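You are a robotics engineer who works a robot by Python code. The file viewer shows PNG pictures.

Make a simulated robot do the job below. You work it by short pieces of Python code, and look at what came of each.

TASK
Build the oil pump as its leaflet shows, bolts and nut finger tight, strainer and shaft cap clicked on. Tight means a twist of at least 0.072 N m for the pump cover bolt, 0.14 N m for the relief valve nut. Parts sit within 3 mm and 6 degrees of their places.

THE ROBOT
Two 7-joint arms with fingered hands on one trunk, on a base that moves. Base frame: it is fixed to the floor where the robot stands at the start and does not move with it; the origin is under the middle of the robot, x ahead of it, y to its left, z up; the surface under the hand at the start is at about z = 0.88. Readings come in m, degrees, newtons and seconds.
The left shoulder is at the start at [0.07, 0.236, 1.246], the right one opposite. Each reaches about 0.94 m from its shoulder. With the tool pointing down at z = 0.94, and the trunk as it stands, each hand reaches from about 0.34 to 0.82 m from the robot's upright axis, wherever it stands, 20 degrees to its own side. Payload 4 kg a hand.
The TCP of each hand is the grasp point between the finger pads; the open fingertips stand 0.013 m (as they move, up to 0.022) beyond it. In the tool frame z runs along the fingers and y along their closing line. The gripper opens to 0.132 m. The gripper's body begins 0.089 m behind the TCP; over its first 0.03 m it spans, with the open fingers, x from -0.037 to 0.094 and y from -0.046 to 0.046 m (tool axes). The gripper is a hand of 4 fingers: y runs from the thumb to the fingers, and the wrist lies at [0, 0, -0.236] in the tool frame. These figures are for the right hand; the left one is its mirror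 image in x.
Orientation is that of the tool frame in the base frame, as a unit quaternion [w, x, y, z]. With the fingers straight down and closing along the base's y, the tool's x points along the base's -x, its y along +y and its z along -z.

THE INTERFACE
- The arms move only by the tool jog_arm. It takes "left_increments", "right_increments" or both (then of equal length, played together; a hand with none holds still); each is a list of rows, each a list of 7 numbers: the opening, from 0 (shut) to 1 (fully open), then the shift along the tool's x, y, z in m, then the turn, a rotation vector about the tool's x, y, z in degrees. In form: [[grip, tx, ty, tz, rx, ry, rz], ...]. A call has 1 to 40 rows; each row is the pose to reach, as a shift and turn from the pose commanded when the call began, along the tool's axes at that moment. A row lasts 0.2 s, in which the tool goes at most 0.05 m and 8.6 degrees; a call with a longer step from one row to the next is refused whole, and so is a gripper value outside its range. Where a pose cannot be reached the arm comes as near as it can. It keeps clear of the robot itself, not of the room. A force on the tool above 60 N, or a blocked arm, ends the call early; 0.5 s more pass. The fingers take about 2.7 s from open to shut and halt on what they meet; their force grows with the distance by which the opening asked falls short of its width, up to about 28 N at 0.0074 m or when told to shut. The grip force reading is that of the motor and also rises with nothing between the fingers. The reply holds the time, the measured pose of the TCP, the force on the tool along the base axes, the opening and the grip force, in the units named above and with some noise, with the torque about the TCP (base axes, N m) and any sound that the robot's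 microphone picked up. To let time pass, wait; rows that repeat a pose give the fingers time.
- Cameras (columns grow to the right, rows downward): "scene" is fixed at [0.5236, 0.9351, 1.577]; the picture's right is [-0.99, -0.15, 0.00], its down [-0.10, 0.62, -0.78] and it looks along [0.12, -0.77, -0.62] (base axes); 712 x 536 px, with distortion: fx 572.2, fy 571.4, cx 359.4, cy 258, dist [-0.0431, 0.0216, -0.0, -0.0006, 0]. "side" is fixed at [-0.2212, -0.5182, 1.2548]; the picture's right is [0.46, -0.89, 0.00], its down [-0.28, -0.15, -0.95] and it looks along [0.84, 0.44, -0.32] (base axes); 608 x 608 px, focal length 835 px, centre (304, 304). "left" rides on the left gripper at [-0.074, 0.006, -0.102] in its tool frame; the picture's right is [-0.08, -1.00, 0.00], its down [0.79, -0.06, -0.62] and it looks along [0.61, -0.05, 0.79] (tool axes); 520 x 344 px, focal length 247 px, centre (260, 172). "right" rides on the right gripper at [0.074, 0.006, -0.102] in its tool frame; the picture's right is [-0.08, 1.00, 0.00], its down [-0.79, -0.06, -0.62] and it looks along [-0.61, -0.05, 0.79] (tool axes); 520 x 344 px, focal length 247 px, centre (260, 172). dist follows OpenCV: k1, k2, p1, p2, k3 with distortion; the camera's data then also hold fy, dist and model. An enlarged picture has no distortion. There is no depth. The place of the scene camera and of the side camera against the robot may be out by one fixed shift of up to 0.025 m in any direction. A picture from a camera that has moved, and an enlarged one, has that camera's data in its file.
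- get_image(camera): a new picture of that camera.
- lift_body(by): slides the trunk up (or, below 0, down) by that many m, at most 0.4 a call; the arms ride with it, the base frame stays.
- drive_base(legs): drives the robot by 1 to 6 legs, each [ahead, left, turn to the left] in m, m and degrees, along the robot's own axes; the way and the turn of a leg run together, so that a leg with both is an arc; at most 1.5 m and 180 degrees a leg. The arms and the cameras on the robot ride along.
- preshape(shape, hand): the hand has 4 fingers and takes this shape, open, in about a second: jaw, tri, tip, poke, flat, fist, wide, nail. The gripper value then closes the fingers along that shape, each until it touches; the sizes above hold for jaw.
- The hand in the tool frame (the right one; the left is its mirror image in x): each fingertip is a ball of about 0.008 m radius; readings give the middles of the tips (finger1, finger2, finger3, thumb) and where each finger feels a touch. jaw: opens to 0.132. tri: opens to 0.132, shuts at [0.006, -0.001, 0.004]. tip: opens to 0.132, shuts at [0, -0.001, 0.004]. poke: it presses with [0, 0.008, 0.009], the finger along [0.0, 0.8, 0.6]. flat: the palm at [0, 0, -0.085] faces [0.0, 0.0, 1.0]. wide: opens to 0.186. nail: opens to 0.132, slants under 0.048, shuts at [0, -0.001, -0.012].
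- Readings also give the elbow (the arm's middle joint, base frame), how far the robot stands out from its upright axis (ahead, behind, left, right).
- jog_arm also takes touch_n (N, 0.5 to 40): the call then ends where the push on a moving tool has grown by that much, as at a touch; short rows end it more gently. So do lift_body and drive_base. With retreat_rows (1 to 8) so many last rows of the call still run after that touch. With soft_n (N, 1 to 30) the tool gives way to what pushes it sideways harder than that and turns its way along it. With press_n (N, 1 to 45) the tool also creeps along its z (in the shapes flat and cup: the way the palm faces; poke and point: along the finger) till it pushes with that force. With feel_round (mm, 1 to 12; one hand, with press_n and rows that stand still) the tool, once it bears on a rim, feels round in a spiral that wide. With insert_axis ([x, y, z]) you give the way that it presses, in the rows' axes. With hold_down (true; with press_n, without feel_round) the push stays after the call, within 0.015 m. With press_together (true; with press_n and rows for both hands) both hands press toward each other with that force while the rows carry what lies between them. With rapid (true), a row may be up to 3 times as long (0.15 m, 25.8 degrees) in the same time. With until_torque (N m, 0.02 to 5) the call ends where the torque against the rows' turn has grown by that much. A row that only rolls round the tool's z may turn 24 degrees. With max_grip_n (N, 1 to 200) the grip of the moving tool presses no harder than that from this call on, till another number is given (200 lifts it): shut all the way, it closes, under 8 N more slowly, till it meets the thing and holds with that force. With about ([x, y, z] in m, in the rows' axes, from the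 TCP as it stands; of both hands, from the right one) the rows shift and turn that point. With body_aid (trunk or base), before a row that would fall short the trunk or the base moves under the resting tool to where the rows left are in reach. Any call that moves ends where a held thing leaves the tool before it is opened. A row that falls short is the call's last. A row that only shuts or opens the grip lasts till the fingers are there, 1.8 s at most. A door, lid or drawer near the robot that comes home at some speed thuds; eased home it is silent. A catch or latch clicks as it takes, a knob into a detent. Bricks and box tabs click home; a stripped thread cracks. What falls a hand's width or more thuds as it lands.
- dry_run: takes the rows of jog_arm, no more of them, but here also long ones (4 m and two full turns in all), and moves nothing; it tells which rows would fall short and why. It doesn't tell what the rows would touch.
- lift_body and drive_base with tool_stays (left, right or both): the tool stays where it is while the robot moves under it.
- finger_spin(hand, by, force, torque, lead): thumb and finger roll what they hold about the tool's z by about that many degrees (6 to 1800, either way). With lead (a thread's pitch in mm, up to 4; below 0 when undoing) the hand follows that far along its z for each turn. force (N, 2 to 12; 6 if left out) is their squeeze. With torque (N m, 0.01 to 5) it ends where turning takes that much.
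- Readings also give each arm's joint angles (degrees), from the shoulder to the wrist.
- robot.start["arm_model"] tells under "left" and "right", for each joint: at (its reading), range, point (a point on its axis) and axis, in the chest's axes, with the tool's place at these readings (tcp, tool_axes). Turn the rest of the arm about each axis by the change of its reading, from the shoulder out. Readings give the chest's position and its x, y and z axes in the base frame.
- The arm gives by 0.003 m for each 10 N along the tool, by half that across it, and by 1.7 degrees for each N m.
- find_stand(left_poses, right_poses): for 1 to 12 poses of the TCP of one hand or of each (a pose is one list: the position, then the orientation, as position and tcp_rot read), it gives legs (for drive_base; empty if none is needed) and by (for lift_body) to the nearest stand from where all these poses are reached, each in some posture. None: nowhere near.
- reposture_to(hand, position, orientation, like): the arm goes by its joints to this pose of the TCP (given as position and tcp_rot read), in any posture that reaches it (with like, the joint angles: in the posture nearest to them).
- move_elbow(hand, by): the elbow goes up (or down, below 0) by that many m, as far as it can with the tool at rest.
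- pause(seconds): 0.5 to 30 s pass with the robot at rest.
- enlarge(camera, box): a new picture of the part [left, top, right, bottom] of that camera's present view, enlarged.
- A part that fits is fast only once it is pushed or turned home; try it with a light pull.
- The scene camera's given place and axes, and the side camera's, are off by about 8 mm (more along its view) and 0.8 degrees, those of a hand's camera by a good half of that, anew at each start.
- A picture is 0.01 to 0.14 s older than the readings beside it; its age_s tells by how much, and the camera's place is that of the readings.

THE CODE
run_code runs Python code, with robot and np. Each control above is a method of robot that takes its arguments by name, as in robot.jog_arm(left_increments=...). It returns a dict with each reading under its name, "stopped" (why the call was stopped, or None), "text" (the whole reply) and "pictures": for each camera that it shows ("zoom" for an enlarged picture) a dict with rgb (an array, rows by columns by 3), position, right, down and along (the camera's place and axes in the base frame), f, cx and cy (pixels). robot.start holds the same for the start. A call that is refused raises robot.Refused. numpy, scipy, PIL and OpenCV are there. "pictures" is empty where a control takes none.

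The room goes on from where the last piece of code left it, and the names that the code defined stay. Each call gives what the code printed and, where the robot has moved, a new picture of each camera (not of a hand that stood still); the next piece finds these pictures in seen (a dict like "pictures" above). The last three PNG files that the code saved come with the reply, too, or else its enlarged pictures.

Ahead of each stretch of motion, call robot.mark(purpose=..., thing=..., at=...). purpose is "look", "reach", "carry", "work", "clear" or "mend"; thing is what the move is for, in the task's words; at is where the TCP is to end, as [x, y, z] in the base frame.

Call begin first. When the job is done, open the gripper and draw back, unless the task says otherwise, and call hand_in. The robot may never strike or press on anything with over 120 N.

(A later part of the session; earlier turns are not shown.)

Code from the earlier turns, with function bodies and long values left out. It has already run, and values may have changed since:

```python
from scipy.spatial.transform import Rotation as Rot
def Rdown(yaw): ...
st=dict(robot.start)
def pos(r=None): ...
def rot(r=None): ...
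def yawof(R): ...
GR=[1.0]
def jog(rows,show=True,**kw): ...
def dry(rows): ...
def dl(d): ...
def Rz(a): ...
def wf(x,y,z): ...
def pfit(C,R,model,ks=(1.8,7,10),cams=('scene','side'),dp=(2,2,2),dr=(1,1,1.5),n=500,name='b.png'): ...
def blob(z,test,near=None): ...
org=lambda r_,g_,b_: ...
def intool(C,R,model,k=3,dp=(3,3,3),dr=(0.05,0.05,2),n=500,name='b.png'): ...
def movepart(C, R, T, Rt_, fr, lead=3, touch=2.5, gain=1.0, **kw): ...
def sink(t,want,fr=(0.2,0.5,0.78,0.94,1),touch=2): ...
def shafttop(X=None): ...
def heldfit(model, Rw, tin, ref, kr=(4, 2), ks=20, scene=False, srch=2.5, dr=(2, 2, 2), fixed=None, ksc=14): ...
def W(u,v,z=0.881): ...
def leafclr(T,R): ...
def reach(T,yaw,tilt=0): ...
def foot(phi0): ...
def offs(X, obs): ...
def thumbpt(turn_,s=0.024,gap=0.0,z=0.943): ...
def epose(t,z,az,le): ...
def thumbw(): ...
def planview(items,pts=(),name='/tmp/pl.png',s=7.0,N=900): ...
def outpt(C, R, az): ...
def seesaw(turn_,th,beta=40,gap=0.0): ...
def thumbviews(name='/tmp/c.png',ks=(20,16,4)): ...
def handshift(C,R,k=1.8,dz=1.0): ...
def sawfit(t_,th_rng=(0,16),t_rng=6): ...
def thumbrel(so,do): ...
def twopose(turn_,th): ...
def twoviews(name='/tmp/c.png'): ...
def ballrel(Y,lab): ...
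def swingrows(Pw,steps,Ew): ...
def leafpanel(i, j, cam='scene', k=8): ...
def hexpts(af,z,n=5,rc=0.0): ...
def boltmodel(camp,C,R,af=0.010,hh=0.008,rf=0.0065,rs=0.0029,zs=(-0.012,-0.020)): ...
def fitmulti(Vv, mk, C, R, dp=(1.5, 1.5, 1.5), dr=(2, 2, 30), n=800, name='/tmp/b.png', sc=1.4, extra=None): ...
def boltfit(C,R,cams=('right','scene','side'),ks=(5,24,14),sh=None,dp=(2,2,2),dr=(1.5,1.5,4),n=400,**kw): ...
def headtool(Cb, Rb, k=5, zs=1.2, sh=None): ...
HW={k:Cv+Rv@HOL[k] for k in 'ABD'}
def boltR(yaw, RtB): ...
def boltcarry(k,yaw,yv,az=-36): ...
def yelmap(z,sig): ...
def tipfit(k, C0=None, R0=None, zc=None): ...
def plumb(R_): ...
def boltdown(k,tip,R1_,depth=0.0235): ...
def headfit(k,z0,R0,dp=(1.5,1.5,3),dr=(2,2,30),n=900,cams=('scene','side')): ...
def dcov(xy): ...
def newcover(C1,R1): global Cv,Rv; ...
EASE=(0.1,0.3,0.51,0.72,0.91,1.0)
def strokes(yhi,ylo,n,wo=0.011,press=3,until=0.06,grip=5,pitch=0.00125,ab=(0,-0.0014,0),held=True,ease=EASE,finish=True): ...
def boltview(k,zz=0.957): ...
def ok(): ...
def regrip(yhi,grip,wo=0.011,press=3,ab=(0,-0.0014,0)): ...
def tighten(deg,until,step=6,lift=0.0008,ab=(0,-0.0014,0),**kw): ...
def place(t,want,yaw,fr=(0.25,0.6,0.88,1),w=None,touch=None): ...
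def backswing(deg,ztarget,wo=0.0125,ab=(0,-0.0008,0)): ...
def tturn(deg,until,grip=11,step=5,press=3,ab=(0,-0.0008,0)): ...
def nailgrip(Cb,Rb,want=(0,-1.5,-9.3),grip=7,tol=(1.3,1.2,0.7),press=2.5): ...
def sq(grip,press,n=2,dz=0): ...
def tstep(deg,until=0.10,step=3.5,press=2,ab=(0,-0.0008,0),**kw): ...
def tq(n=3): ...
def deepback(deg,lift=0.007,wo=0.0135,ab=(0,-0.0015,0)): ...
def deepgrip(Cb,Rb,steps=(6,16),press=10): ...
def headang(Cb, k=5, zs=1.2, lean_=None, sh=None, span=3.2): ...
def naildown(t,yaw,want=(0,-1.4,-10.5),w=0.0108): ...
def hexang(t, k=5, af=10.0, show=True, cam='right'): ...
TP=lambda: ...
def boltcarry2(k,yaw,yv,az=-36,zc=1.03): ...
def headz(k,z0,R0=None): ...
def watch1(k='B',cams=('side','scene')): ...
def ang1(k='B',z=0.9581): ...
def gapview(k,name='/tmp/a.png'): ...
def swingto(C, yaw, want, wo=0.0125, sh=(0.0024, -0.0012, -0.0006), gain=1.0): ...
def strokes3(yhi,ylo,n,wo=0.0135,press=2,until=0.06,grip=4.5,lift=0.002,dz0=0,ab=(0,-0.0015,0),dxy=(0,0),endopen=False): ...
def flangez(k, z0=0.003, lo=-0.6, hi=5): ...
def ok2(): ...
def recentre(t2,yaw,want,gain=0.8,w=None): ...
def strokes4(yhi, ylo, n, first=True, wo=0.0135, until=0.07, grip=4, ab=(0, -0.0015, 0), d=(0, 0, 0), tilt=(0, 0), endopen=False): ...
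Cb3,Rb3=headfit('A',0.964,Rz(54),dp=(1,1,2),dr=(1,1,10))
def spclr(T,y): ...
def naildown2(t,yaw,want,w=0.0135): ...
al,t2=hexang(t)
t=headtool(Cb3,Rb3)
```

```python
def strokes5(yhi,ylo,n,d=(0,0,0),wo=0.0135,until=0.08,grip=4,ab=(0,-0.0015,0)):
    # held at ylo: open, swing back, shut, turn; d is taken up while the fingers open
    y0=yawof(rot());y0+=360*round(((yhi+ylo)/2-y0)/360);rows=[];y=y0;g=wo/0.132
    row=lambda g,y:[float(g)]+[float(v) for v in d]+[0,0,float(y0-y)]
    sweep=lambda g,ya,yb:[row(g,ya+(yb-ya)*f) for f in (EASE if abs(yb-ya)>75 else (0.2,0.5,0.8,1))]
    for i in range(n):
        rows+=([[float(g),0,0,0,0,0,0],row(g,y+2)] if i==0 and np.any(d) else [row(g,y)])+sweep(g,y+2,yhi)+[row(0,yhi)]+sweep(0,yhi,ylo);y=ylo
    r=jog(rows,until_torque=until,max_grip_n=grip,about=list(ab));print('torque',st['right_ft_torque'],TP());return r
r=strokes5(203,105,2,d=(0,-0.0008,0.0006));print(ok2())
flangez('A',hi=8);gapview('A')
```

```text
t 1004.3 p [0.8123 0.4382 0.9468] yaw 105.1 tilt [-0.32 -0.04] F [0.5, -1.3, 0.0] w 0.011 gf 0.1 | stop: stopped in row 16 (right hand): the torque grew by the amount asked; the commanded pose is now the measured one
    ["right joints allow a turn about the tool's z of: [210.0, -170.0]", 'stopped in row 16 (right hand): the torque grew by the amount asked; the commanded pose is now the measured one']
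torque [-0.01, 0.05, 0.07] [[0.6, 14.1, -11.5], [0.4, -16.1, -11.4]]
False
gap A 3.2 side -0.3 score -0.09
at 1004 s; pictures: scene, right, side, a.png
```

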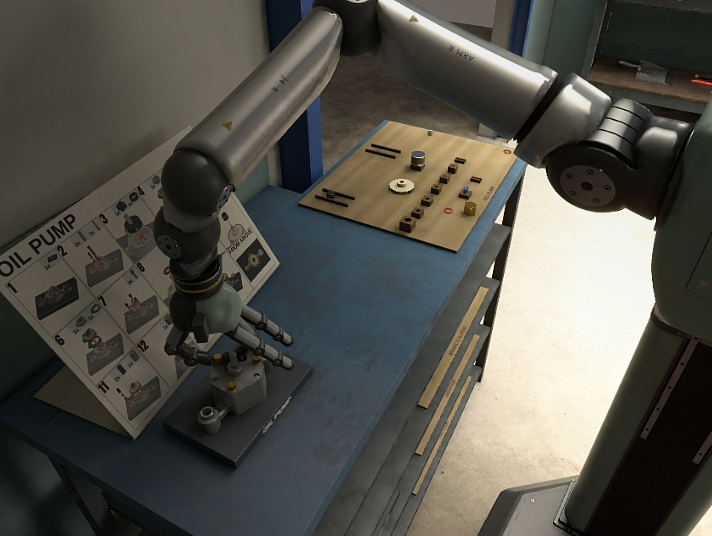

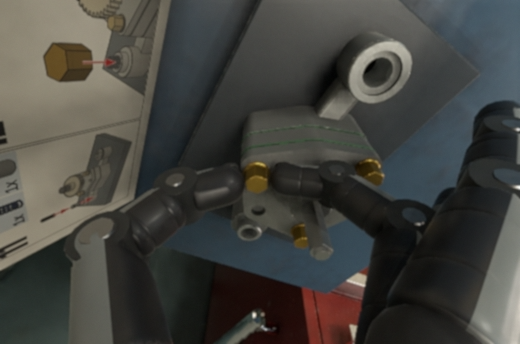

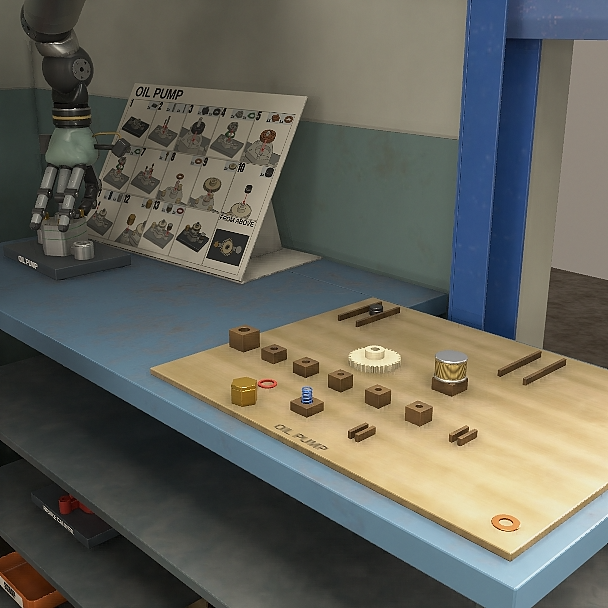

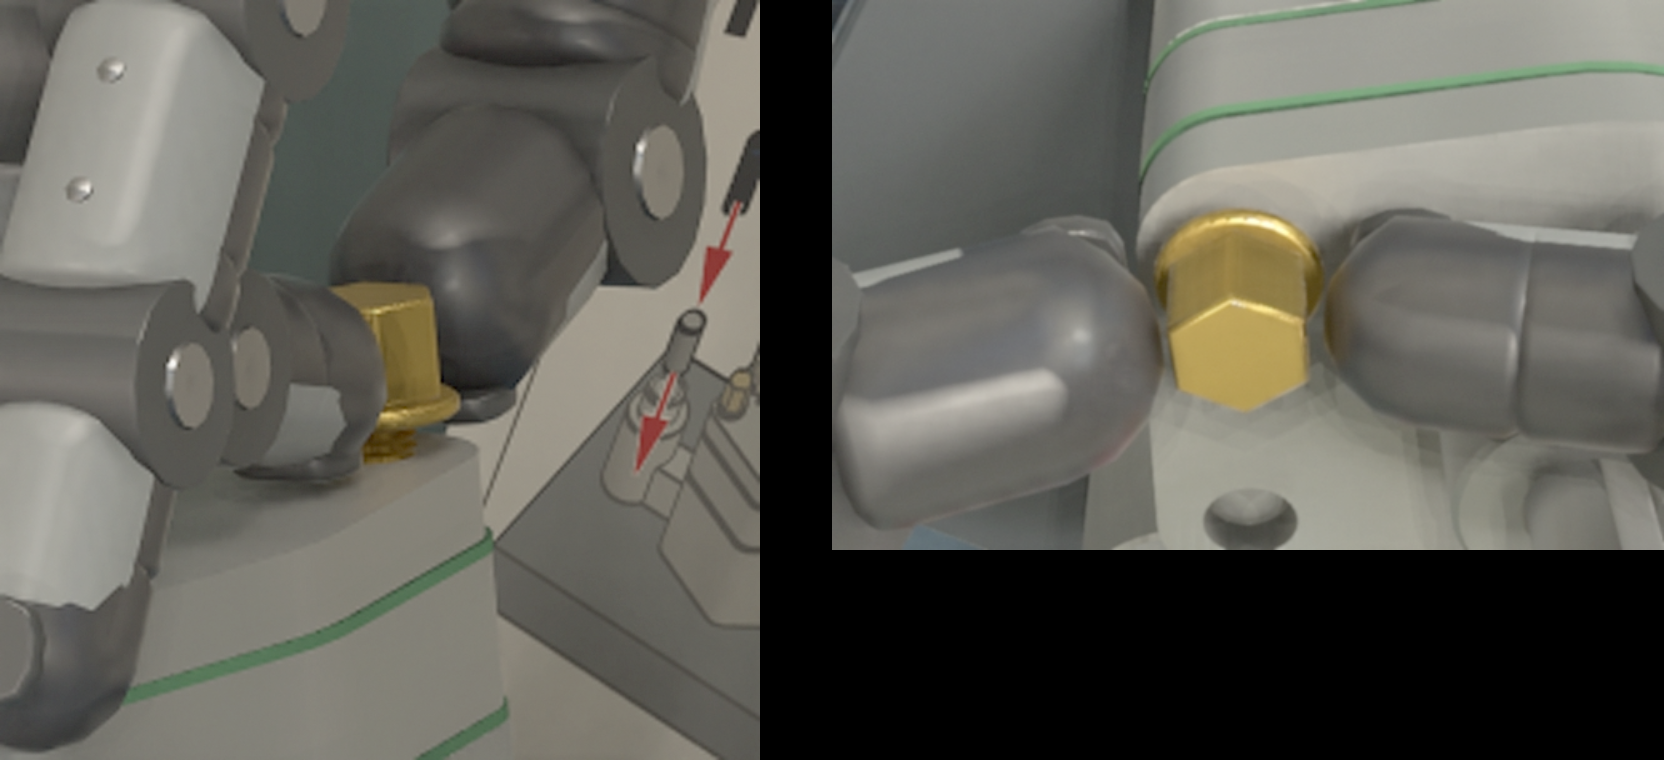

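```python
def strokes5(yhi,ylo,n,d=(0,0,0),wo=0.012,until=0.08,grip=4,ab=(0,-0.0015,0),isopen=False):
    # at ylo: open, swing back, shut, turn; d is taken up while the fingers open
    y0=yawof(rot());y0+=360*round(((yhi+ylo)/2-y0)/360);rows=[];y=y0;g=wo/0.132
    row=lambda g,y:[float(g)]+[float(v) for v in d]+[0,0,float(y0-y)]
    sweep=lambda g,ya,yb:[row(g,ya+(yb-ya)*f) for f in (EASE if abs(yb-ya)>75 else (0.2,0.5,0.8,1))]
    for i in range(n):
        if i or not isopen: rows+=[[float(g),0,0,0,0,0,0] if i==0 else row(g,y)]
        if i==0 and np.any(d): y+=3;rows+=[row(g,y)]
        rows+=sweep(g,y,yhi)+[row(0,yhi)]+sweep(0,yhi,ylo);y=ylo
    r=jog(rows,until_torque=until,max_grip_n=grip,about=list(ab));print('torque',st['right_ft_torque'],TP());return r
r=strokes5(205,108,2,d=(0,0,-0.0005),isopen=True);print(ok2())
g1=flangez('A',hi=8)
if ok2(): r=strokes5(205,108,2);print(ok2());g1=flangez('A',hi=8)
gapview('A')
```

```text
t 1012.8 p [0.8122 0.4406 0.9487] yaw 107.8 tilt [-0.14 -0.19] F [-1.2, -0.7, 0.3] w 0.0042 gf 3.5 | stop: None
    ["right joints allow a turn about the tool's z of: [210.0, -170.0]"]
torque [0.05, 0.02, -0.02] [[0.1, 8.4, -12.1], [-0.3, -10.9, -12.7]]
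True
gap A 2.75 side -0.4 score -0.078
t 1021.0 p [0.8127 0.4381 0.9492] yaw 108.2 tilt [-0.16 -0.03] F [-0.8, 0.3, 3.3] w 0.0056 gf 4.0 | stop: None
    ["right joints allow a turn about the tool's z of: [210.0, -170.0]"]
torque [-0.01, 0.03, 0.02] [[-0.2, 9.5, -11.4], [0.1, -12.6, -12.7]]
True
gap A 2.05 side -0.8 score -0.067
at 1021 s; pictures: scene, right, side, a.png
```

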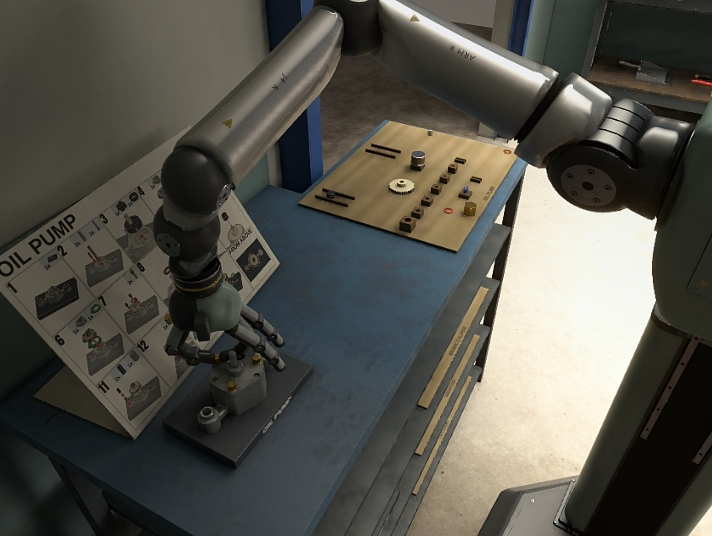

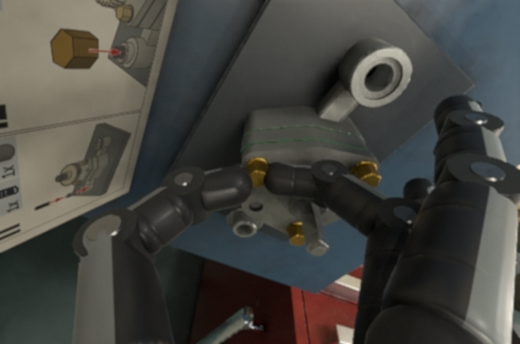

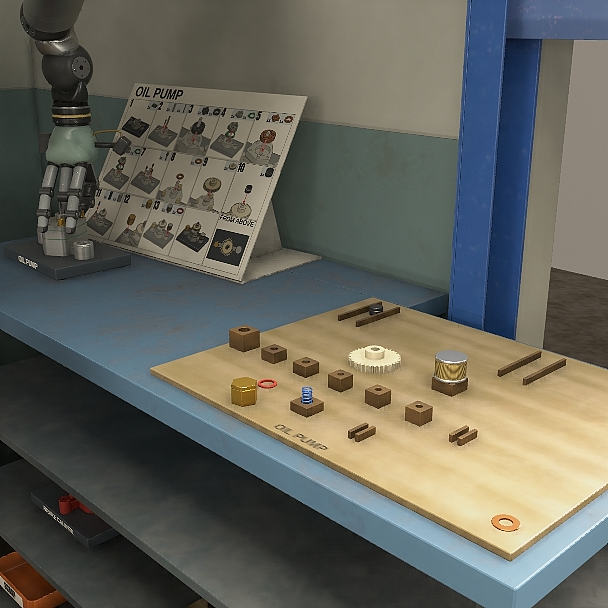

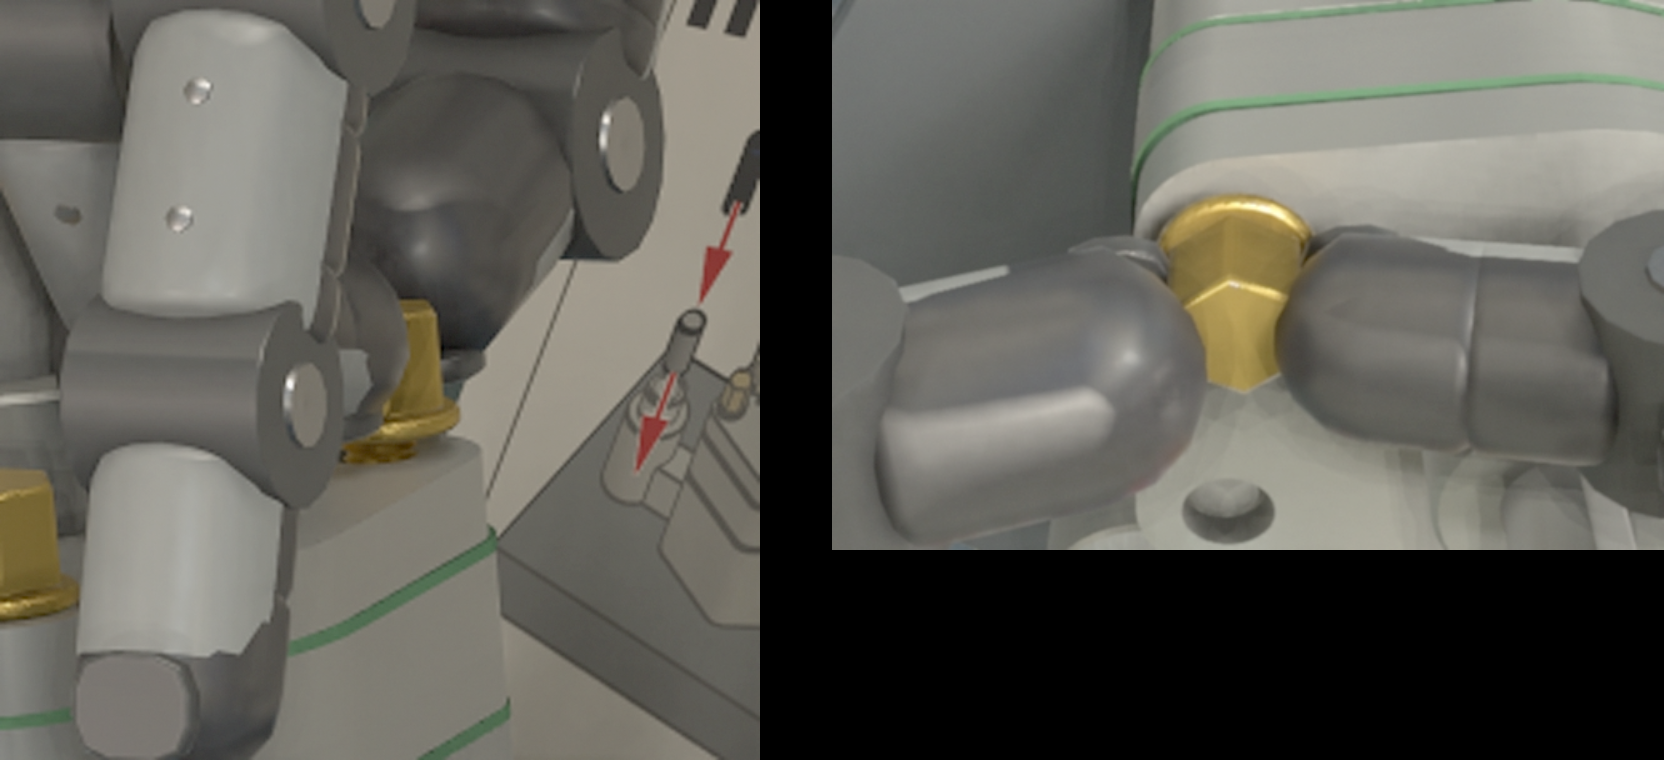

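```python
r=strokes5(205,108,2,d=(0,0,0.0014));print(ok2());g1=flangez('A',hi=8)
if ok2(): r=strokes5(205,108,2);print(ok2());g1=flangez('A',hi=8)
if ok2() and g1>0.45: r=strokes5(205,108,1);print(ok2());g1=flangez('A',hi=8)
gapview('A')
```

```text
t 1026.6 p [0.8129 0.4396 0.9463] yaw 108.0 tilt [-0.11 -0.35] F [-0.9, 0.2, 0.0] w 0.0111 gf 0.0 | stop: stopped in row 16 (right hand): the torque grew by the amount asked; the commanded pose is now the measured one
    ["right joints allow a turn about the tool's z of: [210.0, -170.0]", 'stopped in row 16 (right hand): the torque grew by the amount asked; the commanded pose is now the measured one']
torque [-0.02, 0.01, -0.01] [[0.2, 12.8, -9.7], [-0.2, -16.6, -12.8]]
False
gap A 1.9 side -0.3 score -0.056
at 1027 s; pictures: scene, right, side, a.png
```

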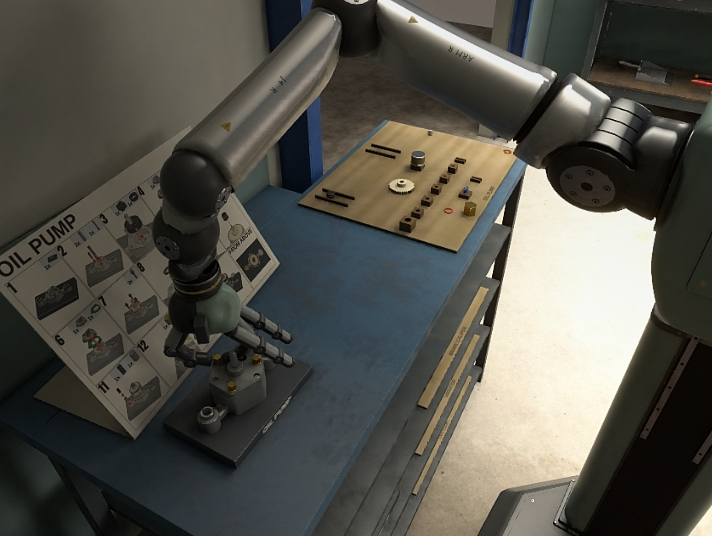

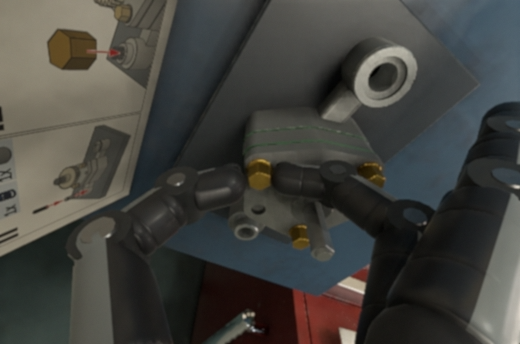

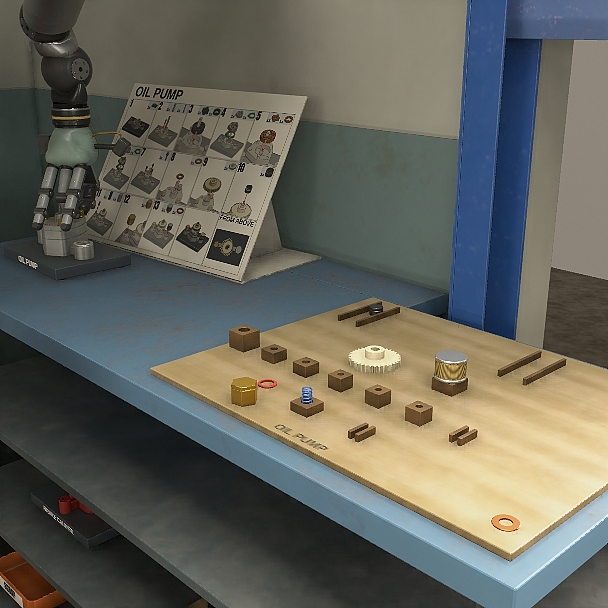

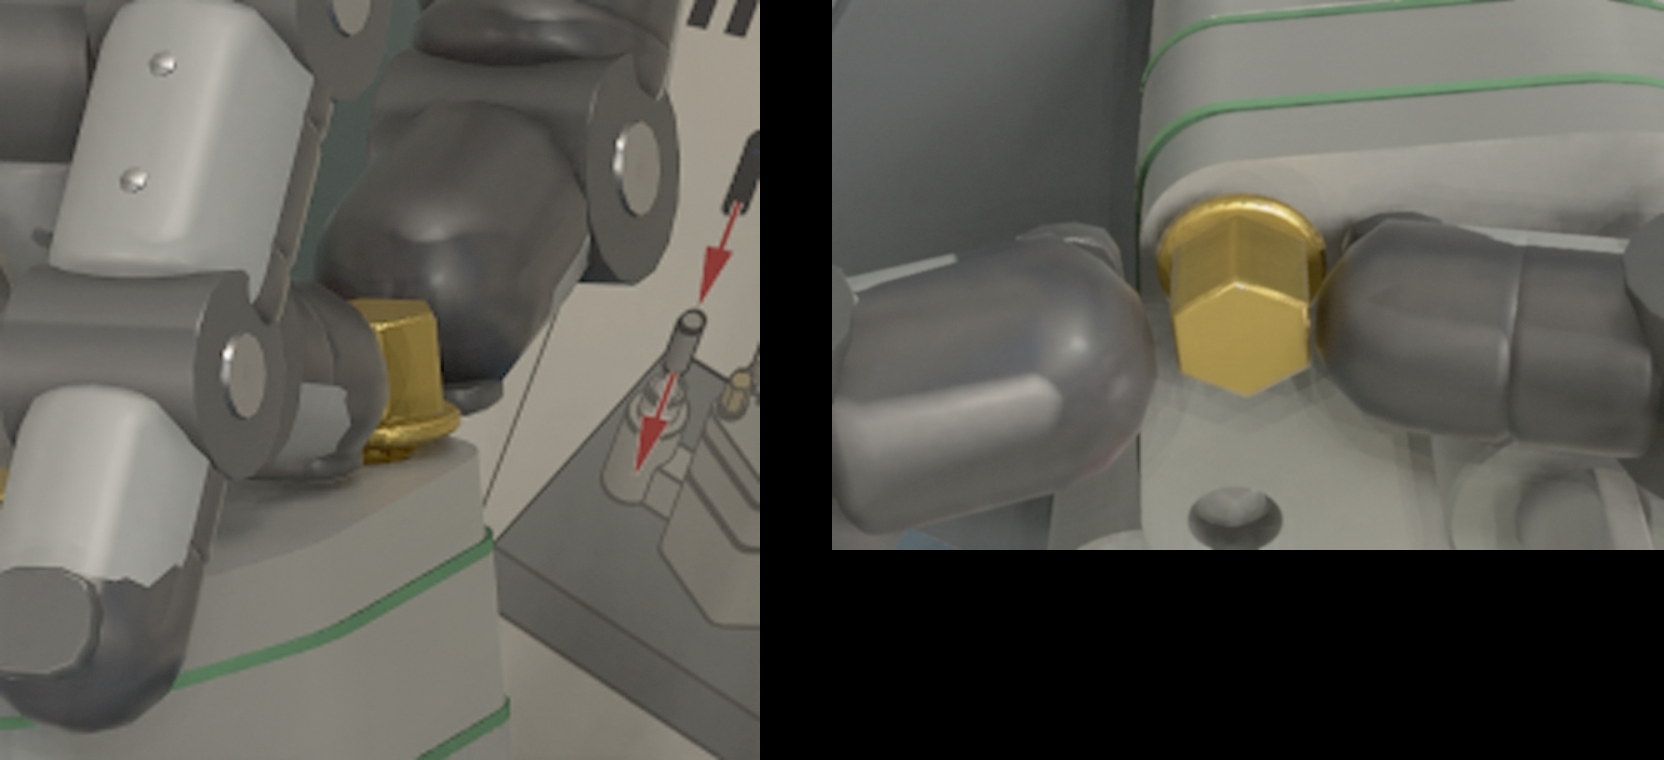

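```python
r=strokes5(205,109,2,until=0.2,isopen=True);print(ok2());g1=flangez('A',hi=8)
if ok2(): r=strokes5(205,109,2,until=0.2);print(ok2());g1=flangez('A',hi=8)
gapview('A')
```

```text
t 1034.5 p [0.8123 0.4394 0.9466] yaw 109.0 tilt [ 0.09 -0.07] F [-0.4, -1.5, 0.0] w 0.0019 gf 4.0 | stop: None
    ["right joints allow a turn about the tool's z of: [210.0, -160.0]"]
torque [0.05, 0.06, 0.13] [[0.1, 7.9, -10.9], [0.7, -11.0, -13.5]]
True
gap A 1.5 side -0.2 score -0.05
t 1044.0 p [0.8137 0.4356 0.9458] yaw 109.1 tilt [ 0.12 -0.23] F [2.9, -6.9, 0.8] w 0.0043 gf 3.6 | stop: None
    ["right joints allow a turn about the tool's z of: [210.0, -160.0]"]
torque [0.22, 0.1, 0.01] [[0.3, 8.7, -12.1], [0.7, -11.0, -13.5]]
False
gap A 1.05 side 0.0 score -0.03
at 1045 s; pictures: scene, right, side, a.png
```

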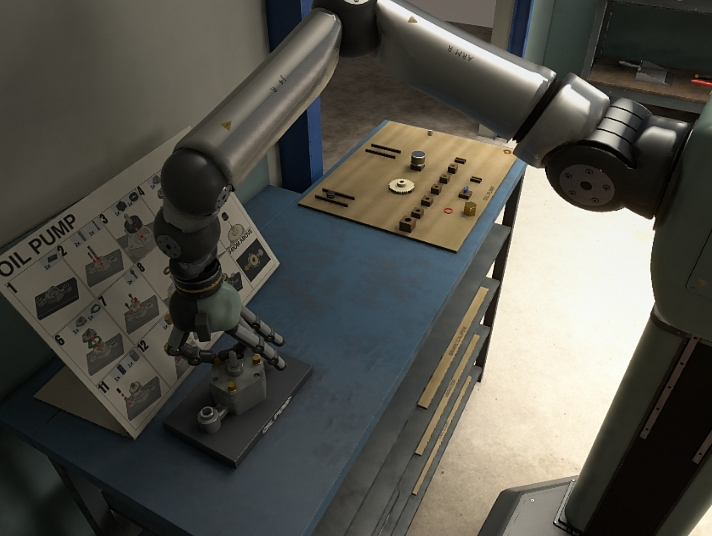

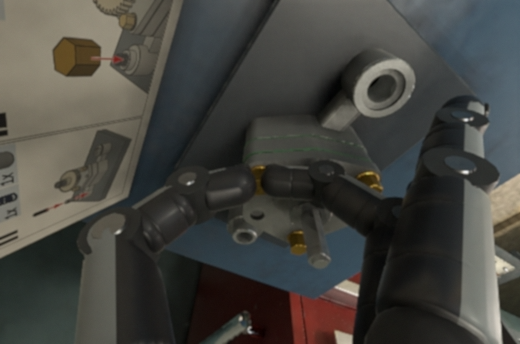

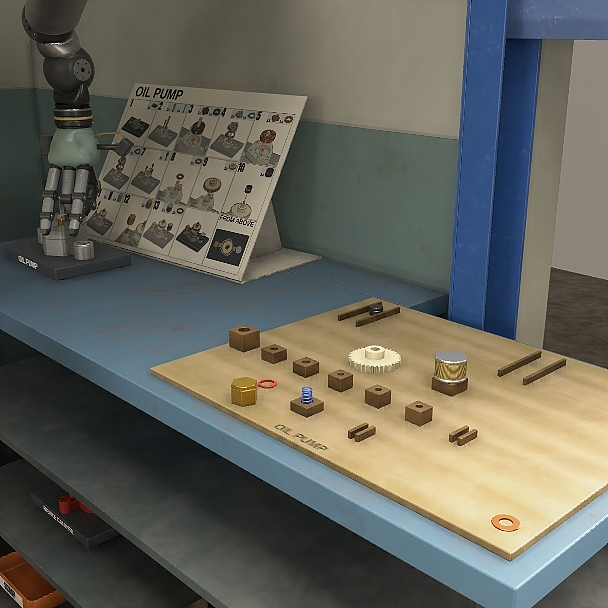

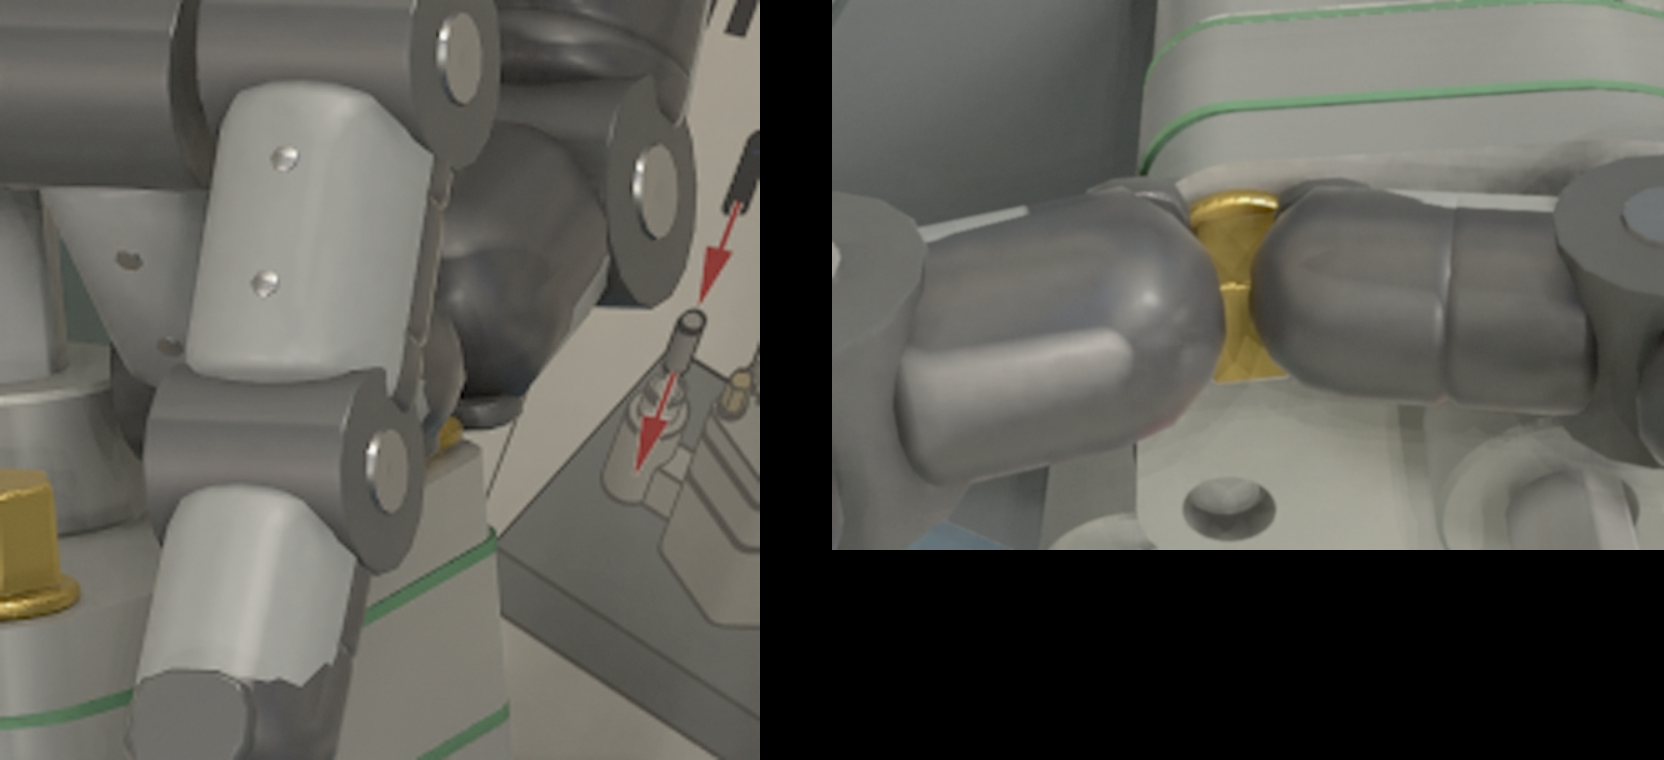

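```python
def openback(yaw,wo=0.0125,dz=0,ab=(0,-0.0015,0)):
    g=wo/0.132;m=(yaw-yawof(rot())+180)%360-180;fr=EASE if abs(m)>75 else (0.2,0.5,0.8,1) if abs(m)>40 else (0.5,1)
    rows=[[g,0,0,0,0,0,0]]+([[g,0,0,dz,0,0,float(-min(3,m/3))]] if dz else [])+[[g,0,0,dz,0,0,float(-m*f)] for f in fr]
    return jog(rows,about=list(ab))
robot.mark(purpose='work',thing='pump cover bolt',at=[0.8125,0.439,0.946])
openback(192,dz=-0.0005)
g1=flangez('A',hi=4);Cb3=np.r_[HW['A'][:2],0.9487+0.0096+g1*1e-3]
t,_,_=headang(Cb3);al,t2=hexang(t);print(TP())
```

```text
t 1048.2 p [0.8142 0.4371 0.9463] yaw -167.8 tilt [-0.2  -0.25] F [-0.8, 0.3, 0.0] w 0.0122 gf 0.1 | stop: None
    ["right joints allow a turn about the tool's z of: [290.0, -80.0]"]
gap A 0.75 side -0.4 score -0.088
head in tool [ -0.74  -1.83 -13.64] shift [ 1.8 -2.1 -0.9] aligned yaw mod60 19.6 lag 7.4 score 0.42
aligned yaw mod60 19.0 lag 6.9 tool [ -0.76  -1.83 -13.64]
[[0.5, 14.7, -10.5], [0.2, -16.1, -11.5]]
at 1048 s; pictures: scene, right, side, b.png
```

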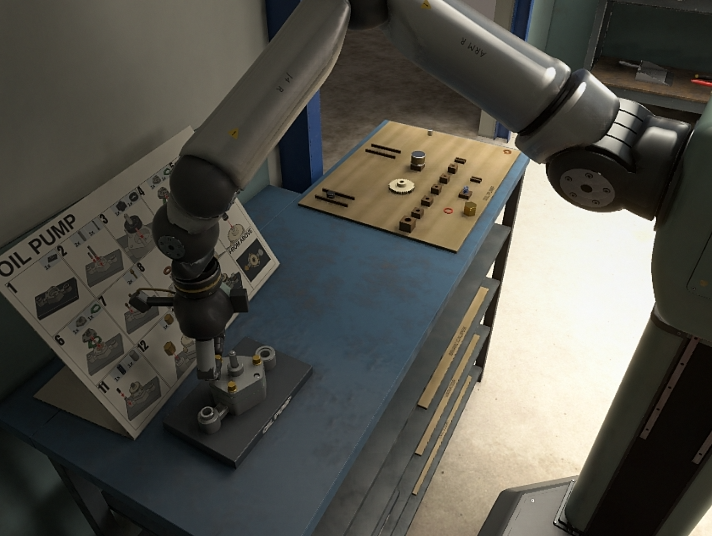

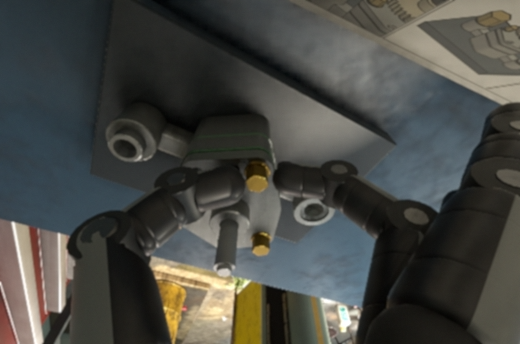

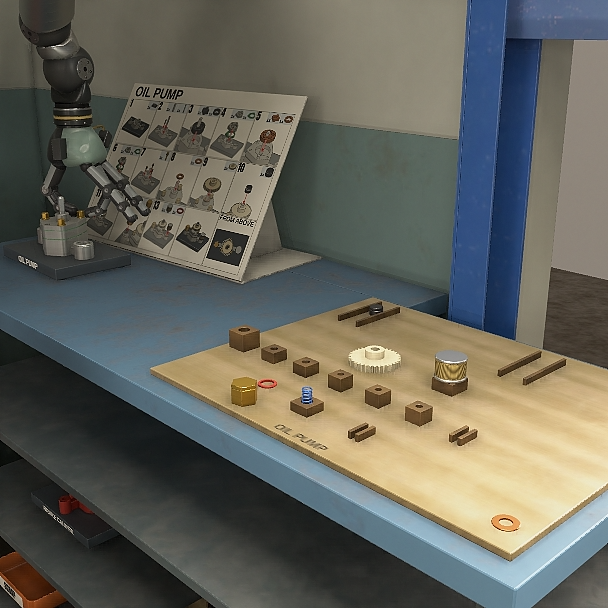

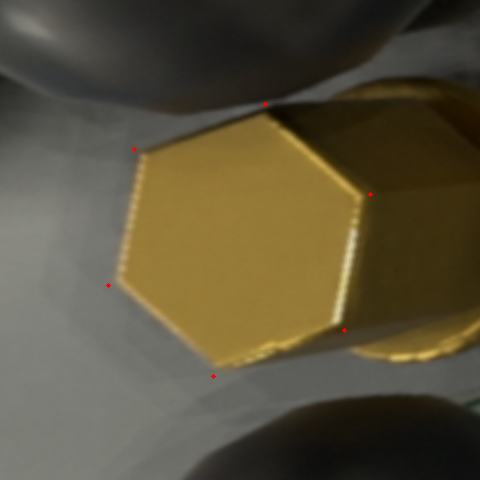

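```python
m=yawof(rot())%360-109
r=jog([[0,0,0,0,0,0,0]]+[[0,0,0,0,0,0,float(m*f)] for f in EASE],max_grip_n=4,until_torque=0.2,about=[0,-0.0015,0]);print(TP(),ok2())
if ok2(): r=strokes5(205,112,1,until=0.2);print(ok2())
openback(178)
g1=flangez('A',hi=4);Cb3=np.r_[HW['A'][:2],0.9487+0.0096+g1*1e-3]
t,_,_=headang(Cb3);al,t2=hexang(t);print(TP());flangez('B');flangez('D')
```

```text
t 1050.3 p [0.8129 0.4392 0.9491] yaw 108.6 tilt [-0.01 -0.41] F [-2.0, -1.2, 4.8] w 0.006 gf 3.6 | stop: None
    ['right_touch: [-, [-0.0001, 0.005, -0.0055], -, [0.0009, -0.0054, -0.0046]]', "right joints allow a turn about the tool's z of: [210.0, -170.0]"]
[[0.3, 10.0, -10.8], [0.3, -12.7, -14.2]] True
t 1054.9 p [0.8124 0.4396 0.9489] yaw 112.3 tilt [-0.1  -0.35] F [-0.9, -1.0, 6.6] w 0.0067 gf 3.8 | stop: None
    ["right joints allow a turn about the tool's z of: [210.0, -160.0]"]
torque [0.01, 0.01, -0.03] [[-0.9, 9.6, -11.9], [0.3, -12.7, -14.2]]
True
t 1057.3 p [0.8129 0.4378 0.9482] yaw 178.1 tilt [-0.12 -0.34] F [0.1, 0.5, -0.3] w 0.0124 gf 0.0 | stop: None
    ["right joints allow a turn about the tool's z of: [280.0, -100.0]"]
gap A 0.3 side -0.4 score -0.064
head in tool [ -1.17  -0.43 -11.44] shift [ 3.1 -1.6 -1. ] aligned yaw mod60 52.0 lag -6.1 score 0.43
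aligned yaw mod60 50.7 lag -7.4 tool [ -1.31  -0.48 -11.44]
[[-0.1, 14.4, -11.1], [0.0, -15.2, -11.9]]
gap B -0.15 side 0.3 score -0.16
gap D 0.1 side -0.4 score -0.128
at 1057 s; pictures: scene, right, side, b.png
```

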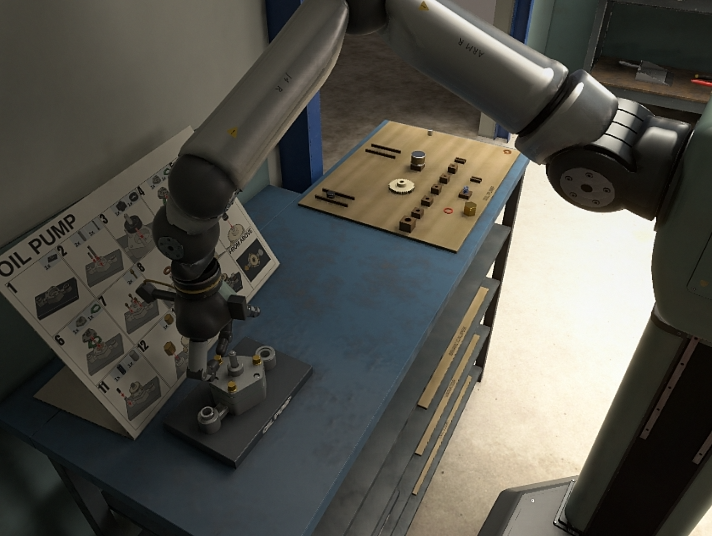

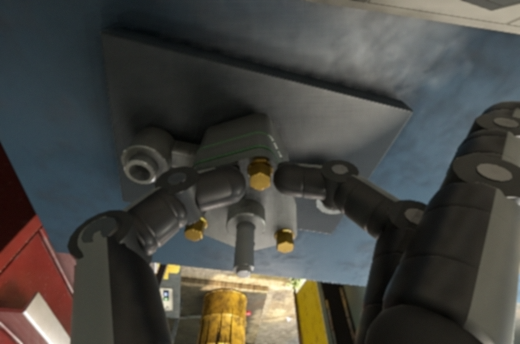

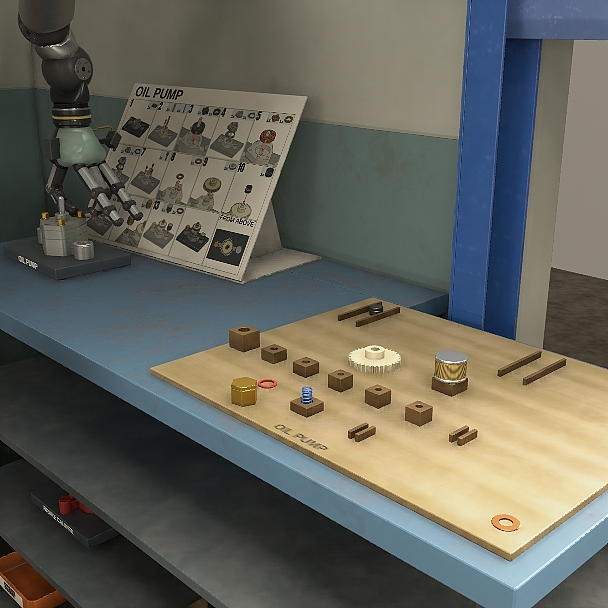

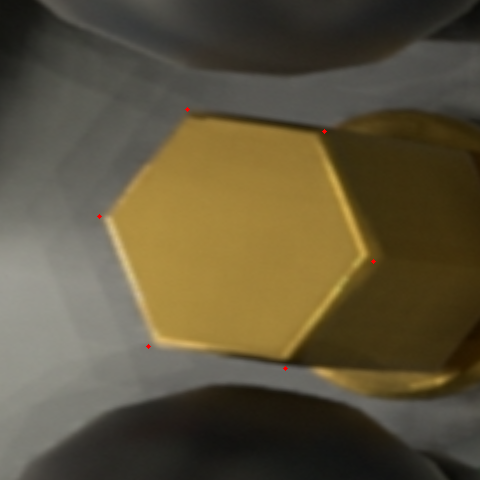

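```python
def light(t2,al,ytop,sweep=61,want=(0,-1.5,-13.2),grip=4,gain=0.7):
    y=yawof(rot());y+=360*round((ytop-y)/360);ys=al+60*np.floor((ytop+4-al)/60);ys=min(ys,ytop);d=t2-np.array(want)*1e-3;d[:2]*=gain;d=[float(v) for v in d];g=GR[0]
    m=y-ys;n=max(1,int(np.ceil(abs(m)/8)));rows=[[g]+[v*min(1,i) for v in d]+[0,0,float(m*i/n)] for i in range(1,n+1)]
    rows+=[[0]+d+[0,0,float(m)]]+[[0]+d+[0,0,float(m+sweep*f)] for f in (0.2,0.5,0.8,1)]
    r=jog(rows,max_grip_n=grip,until_torque=0.2,about=[0,-0.0015,0]);print('start',round(ys,1),st['right_ft_torque'],TP());return ys
def look(k,g=0.0):
    C=np.r_[HW[k][:2],0.9487+0.0096+g*1e-3];t,_,_=headang(C);al,t2=hexang(t);return al,t2
ys=light(t2,al,185);openback(172);al,t2=look('A',0.1);flangez('A',hi=3)
```

```text
t 1059.9 p [0.8131 0.4393 0.9437] yaw 109.6 tilt [-0.07 -0.09] F [0.9, 0.9, -0.1] w 0.0039 gf 3.8 | stop: None
    ["right joints allow a turn about the tool's z of: [210.0, -160.0]"]
start 170.7 [0.09, 0.0, 0.04] [[-0.1, 8.0, -12.3], [0.4, -10.8, -14.2]]
t 1061.8 p [0.8131 0.4376 0.9455] yaw 172.0 tilt [-0.15 -0.56] F [0.4, 0.9, 0.2] w 0.0134 gf 0.0 | stop: None
    ["right joints allow a turn about the tool's z of: [270.0, -100.0]"]
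head in tool [ -0.62  -0.93 -13.65] shift [ 2.3 -2.  -0.7] aligned yaw mod60 45.6 lag -6.4 score 0.41
aligned yaw mod60 48.4 lag -3.6 tool [ -0.72  -0.81 -13.64]
gap A 0.15 side -0.4 score -0.064
at 1062 s; pictures: scene, right, side, b.png
```

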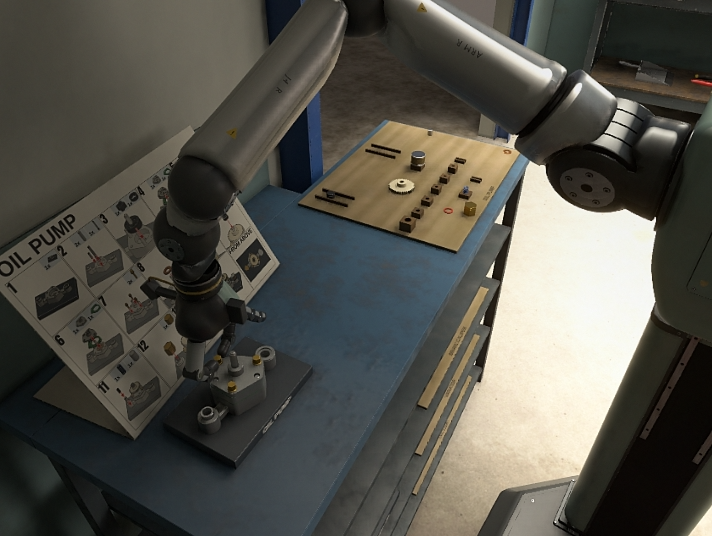

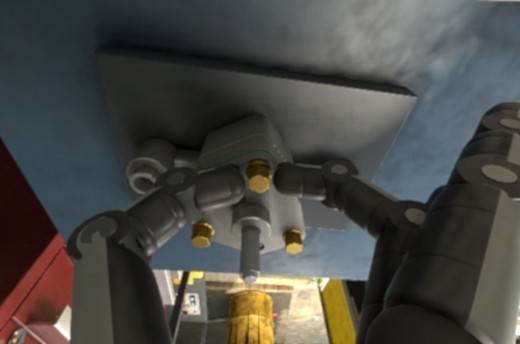

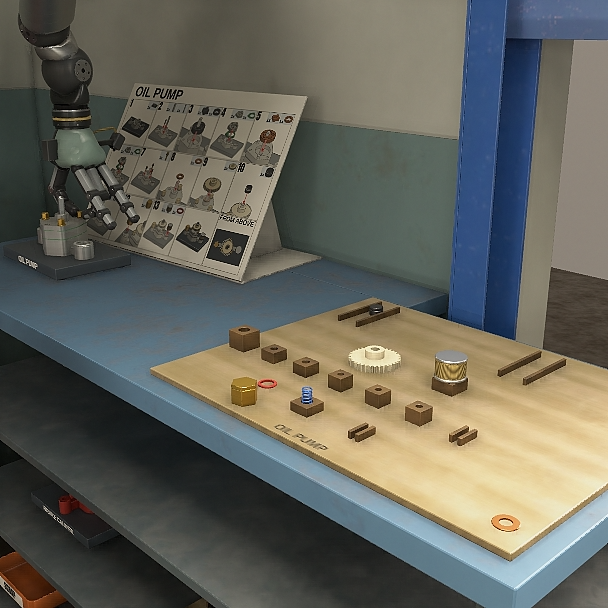

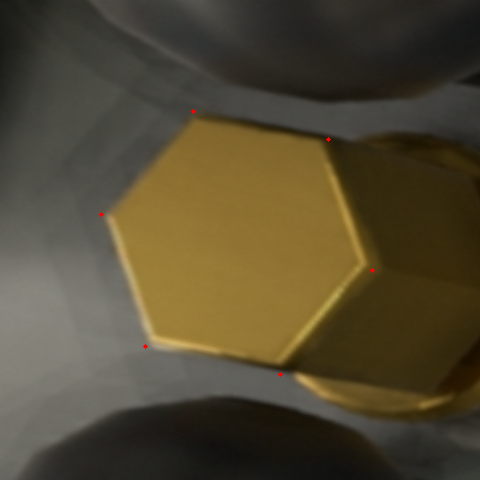

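```python
ys=light(t2,al,185,sweep=57);openback(172);al,t2=look('A',0.0);flangez('A',hi=3)
```

```text
t 1064.0 p [0.8127 0.4379 0.9465] yaw 111.5 tilt [ 0.03 -0.16] F [1.1, -1.2, 0.9] w 0.0059 gf 4.7 | stop: None
    ['right_touch: [-, [-0.0016, 0.0034, -0.0052], -, [0.0015, -0.0058, -0.0055]]', "right joints allow a turn about the tool's z of: [210.0, -160.0]"]
start 168.4 [0.0, 0.0, 0.06] [[-0.1, 10.4, -11.6], [0.3, -11.7, -13.7]]
t 1066.1 p [0.8131 0.4374 0.9465] yaw 172.0 tilt [-0.24 -0.1 ] F [-0.1, 0.1, 0.5] w 0.0126 gf 0.0 | stop: None
    ["right joints allow a turn about the tool's z of: [270.0, -100.0]"]
head in tool [ -0.39  -1.22 -12.45] shift [ 2.  -2.  -0.7] aligned yaw mod60 56.1 lag 4.1 score 0.40
aligned yaw mod60 54.5 lag 2.6 tool [ -0.51  -1.3  -12.45]
gap A 0.05 side -0.4 score -0.071
at 1066 s; pictures: scene, side, b.png
```

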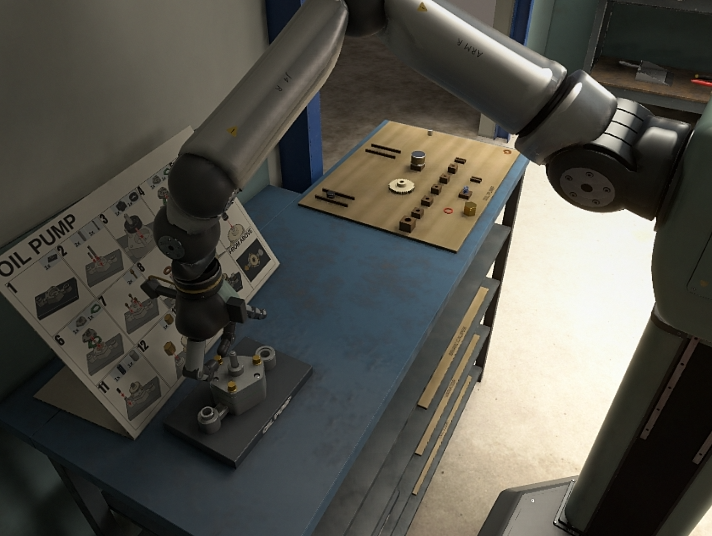

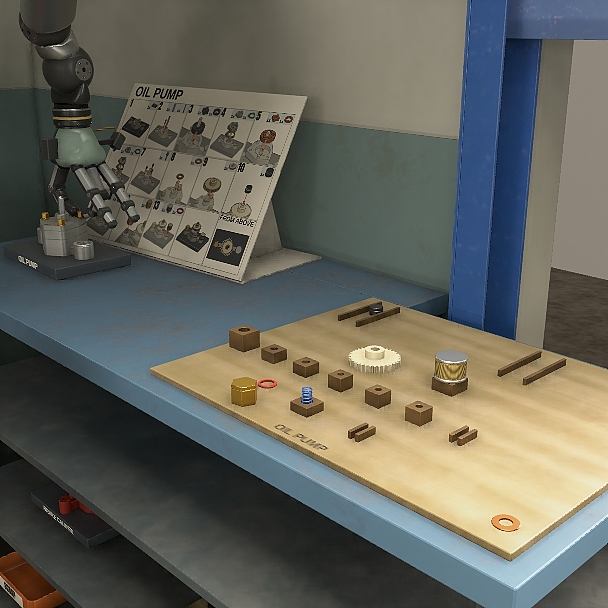

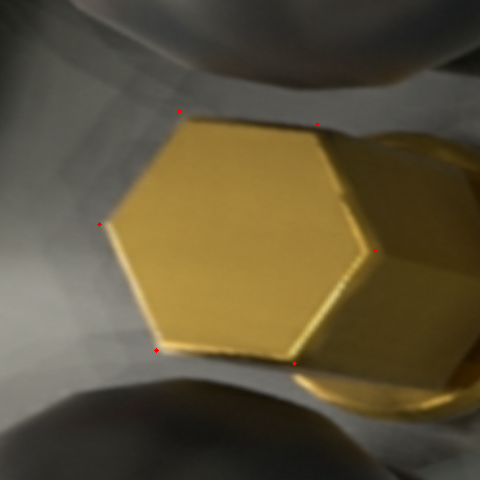

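```python
def firm(k,t2,sweep,until=0.14,press=10,gain=0.7,pre=0):
    d=(t2-np.array([0,-0.0018,0]))*gain;dx,dy=float(d[0]),float(d[1]);g=0.0108/0.132
    r=jog([[g,dx,dy,z,0,0,pre] for z in (0.002,0.0035,0.004)],press_n=press,about=[0,-0.0015,0]);print(TP())
    t=headtool(np.r_[HW[k][:2],0.9582],Rz(al+30))
    if abs(t[0])>0.0014 or abs(t[1]+0.002)>0.0022 or t[2]>-0.0135: print('OFF');return False
    r=jog([[0,float(t[0]*0.6),0,0,0,0,0]]*2,press_n=press,max_grip_n=6);print(TP())
    if st['right_grip_width']<0.003: print('LOST');return False
    a=np.r_[0,0,3,np.arange(10,sweep-3,9),sweep]
    r=jog([[0,0,0,0,0,0,float(v)] for v in a],press_n=press,max_grip_n=16,until_torque=until,about=[0,-0.0015,0]);print(TP(),st['right_ft_torque']);return True
print('B');ang1('B');print('D');ang1('D')
firm('A',t2,54)
gapview('A')
```

```text
B
head in tool [-54.38  15.81 -11.77] shift [ 2.9 -1.  -0.4]
aligned yaw mod60 50.4 lag -1.6 tool [-54.42  15.76 -11.77]
D
head in tool [-42.26 -39.41 -12.38] shift [ 3.4 -2.3 -0.9]
aligned yaw mod60 52.6 lag 0.6 tool [-42.37 -39.28 -12.38]
t 1067.2 p [0.813  0.4389 0.9431] yaw 171.5 tilt [0.01 0.11] F [1.4, -1.5, 10.6] w 0.0114 gf 3.4 | stop: None
    ["right joints allow a turn about the tool's z of: [270.0, -100.0]"]
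[[-0.1, 11.4, -12.4], [-0.1, -12.8, -14.1]]
head in tool [ -2.05  -1.64 -15.85] shift [ 3.7 -4.1 -0.8]
OFF
at 1067 s; pictures: scene, right, side, b.png, a.png
```

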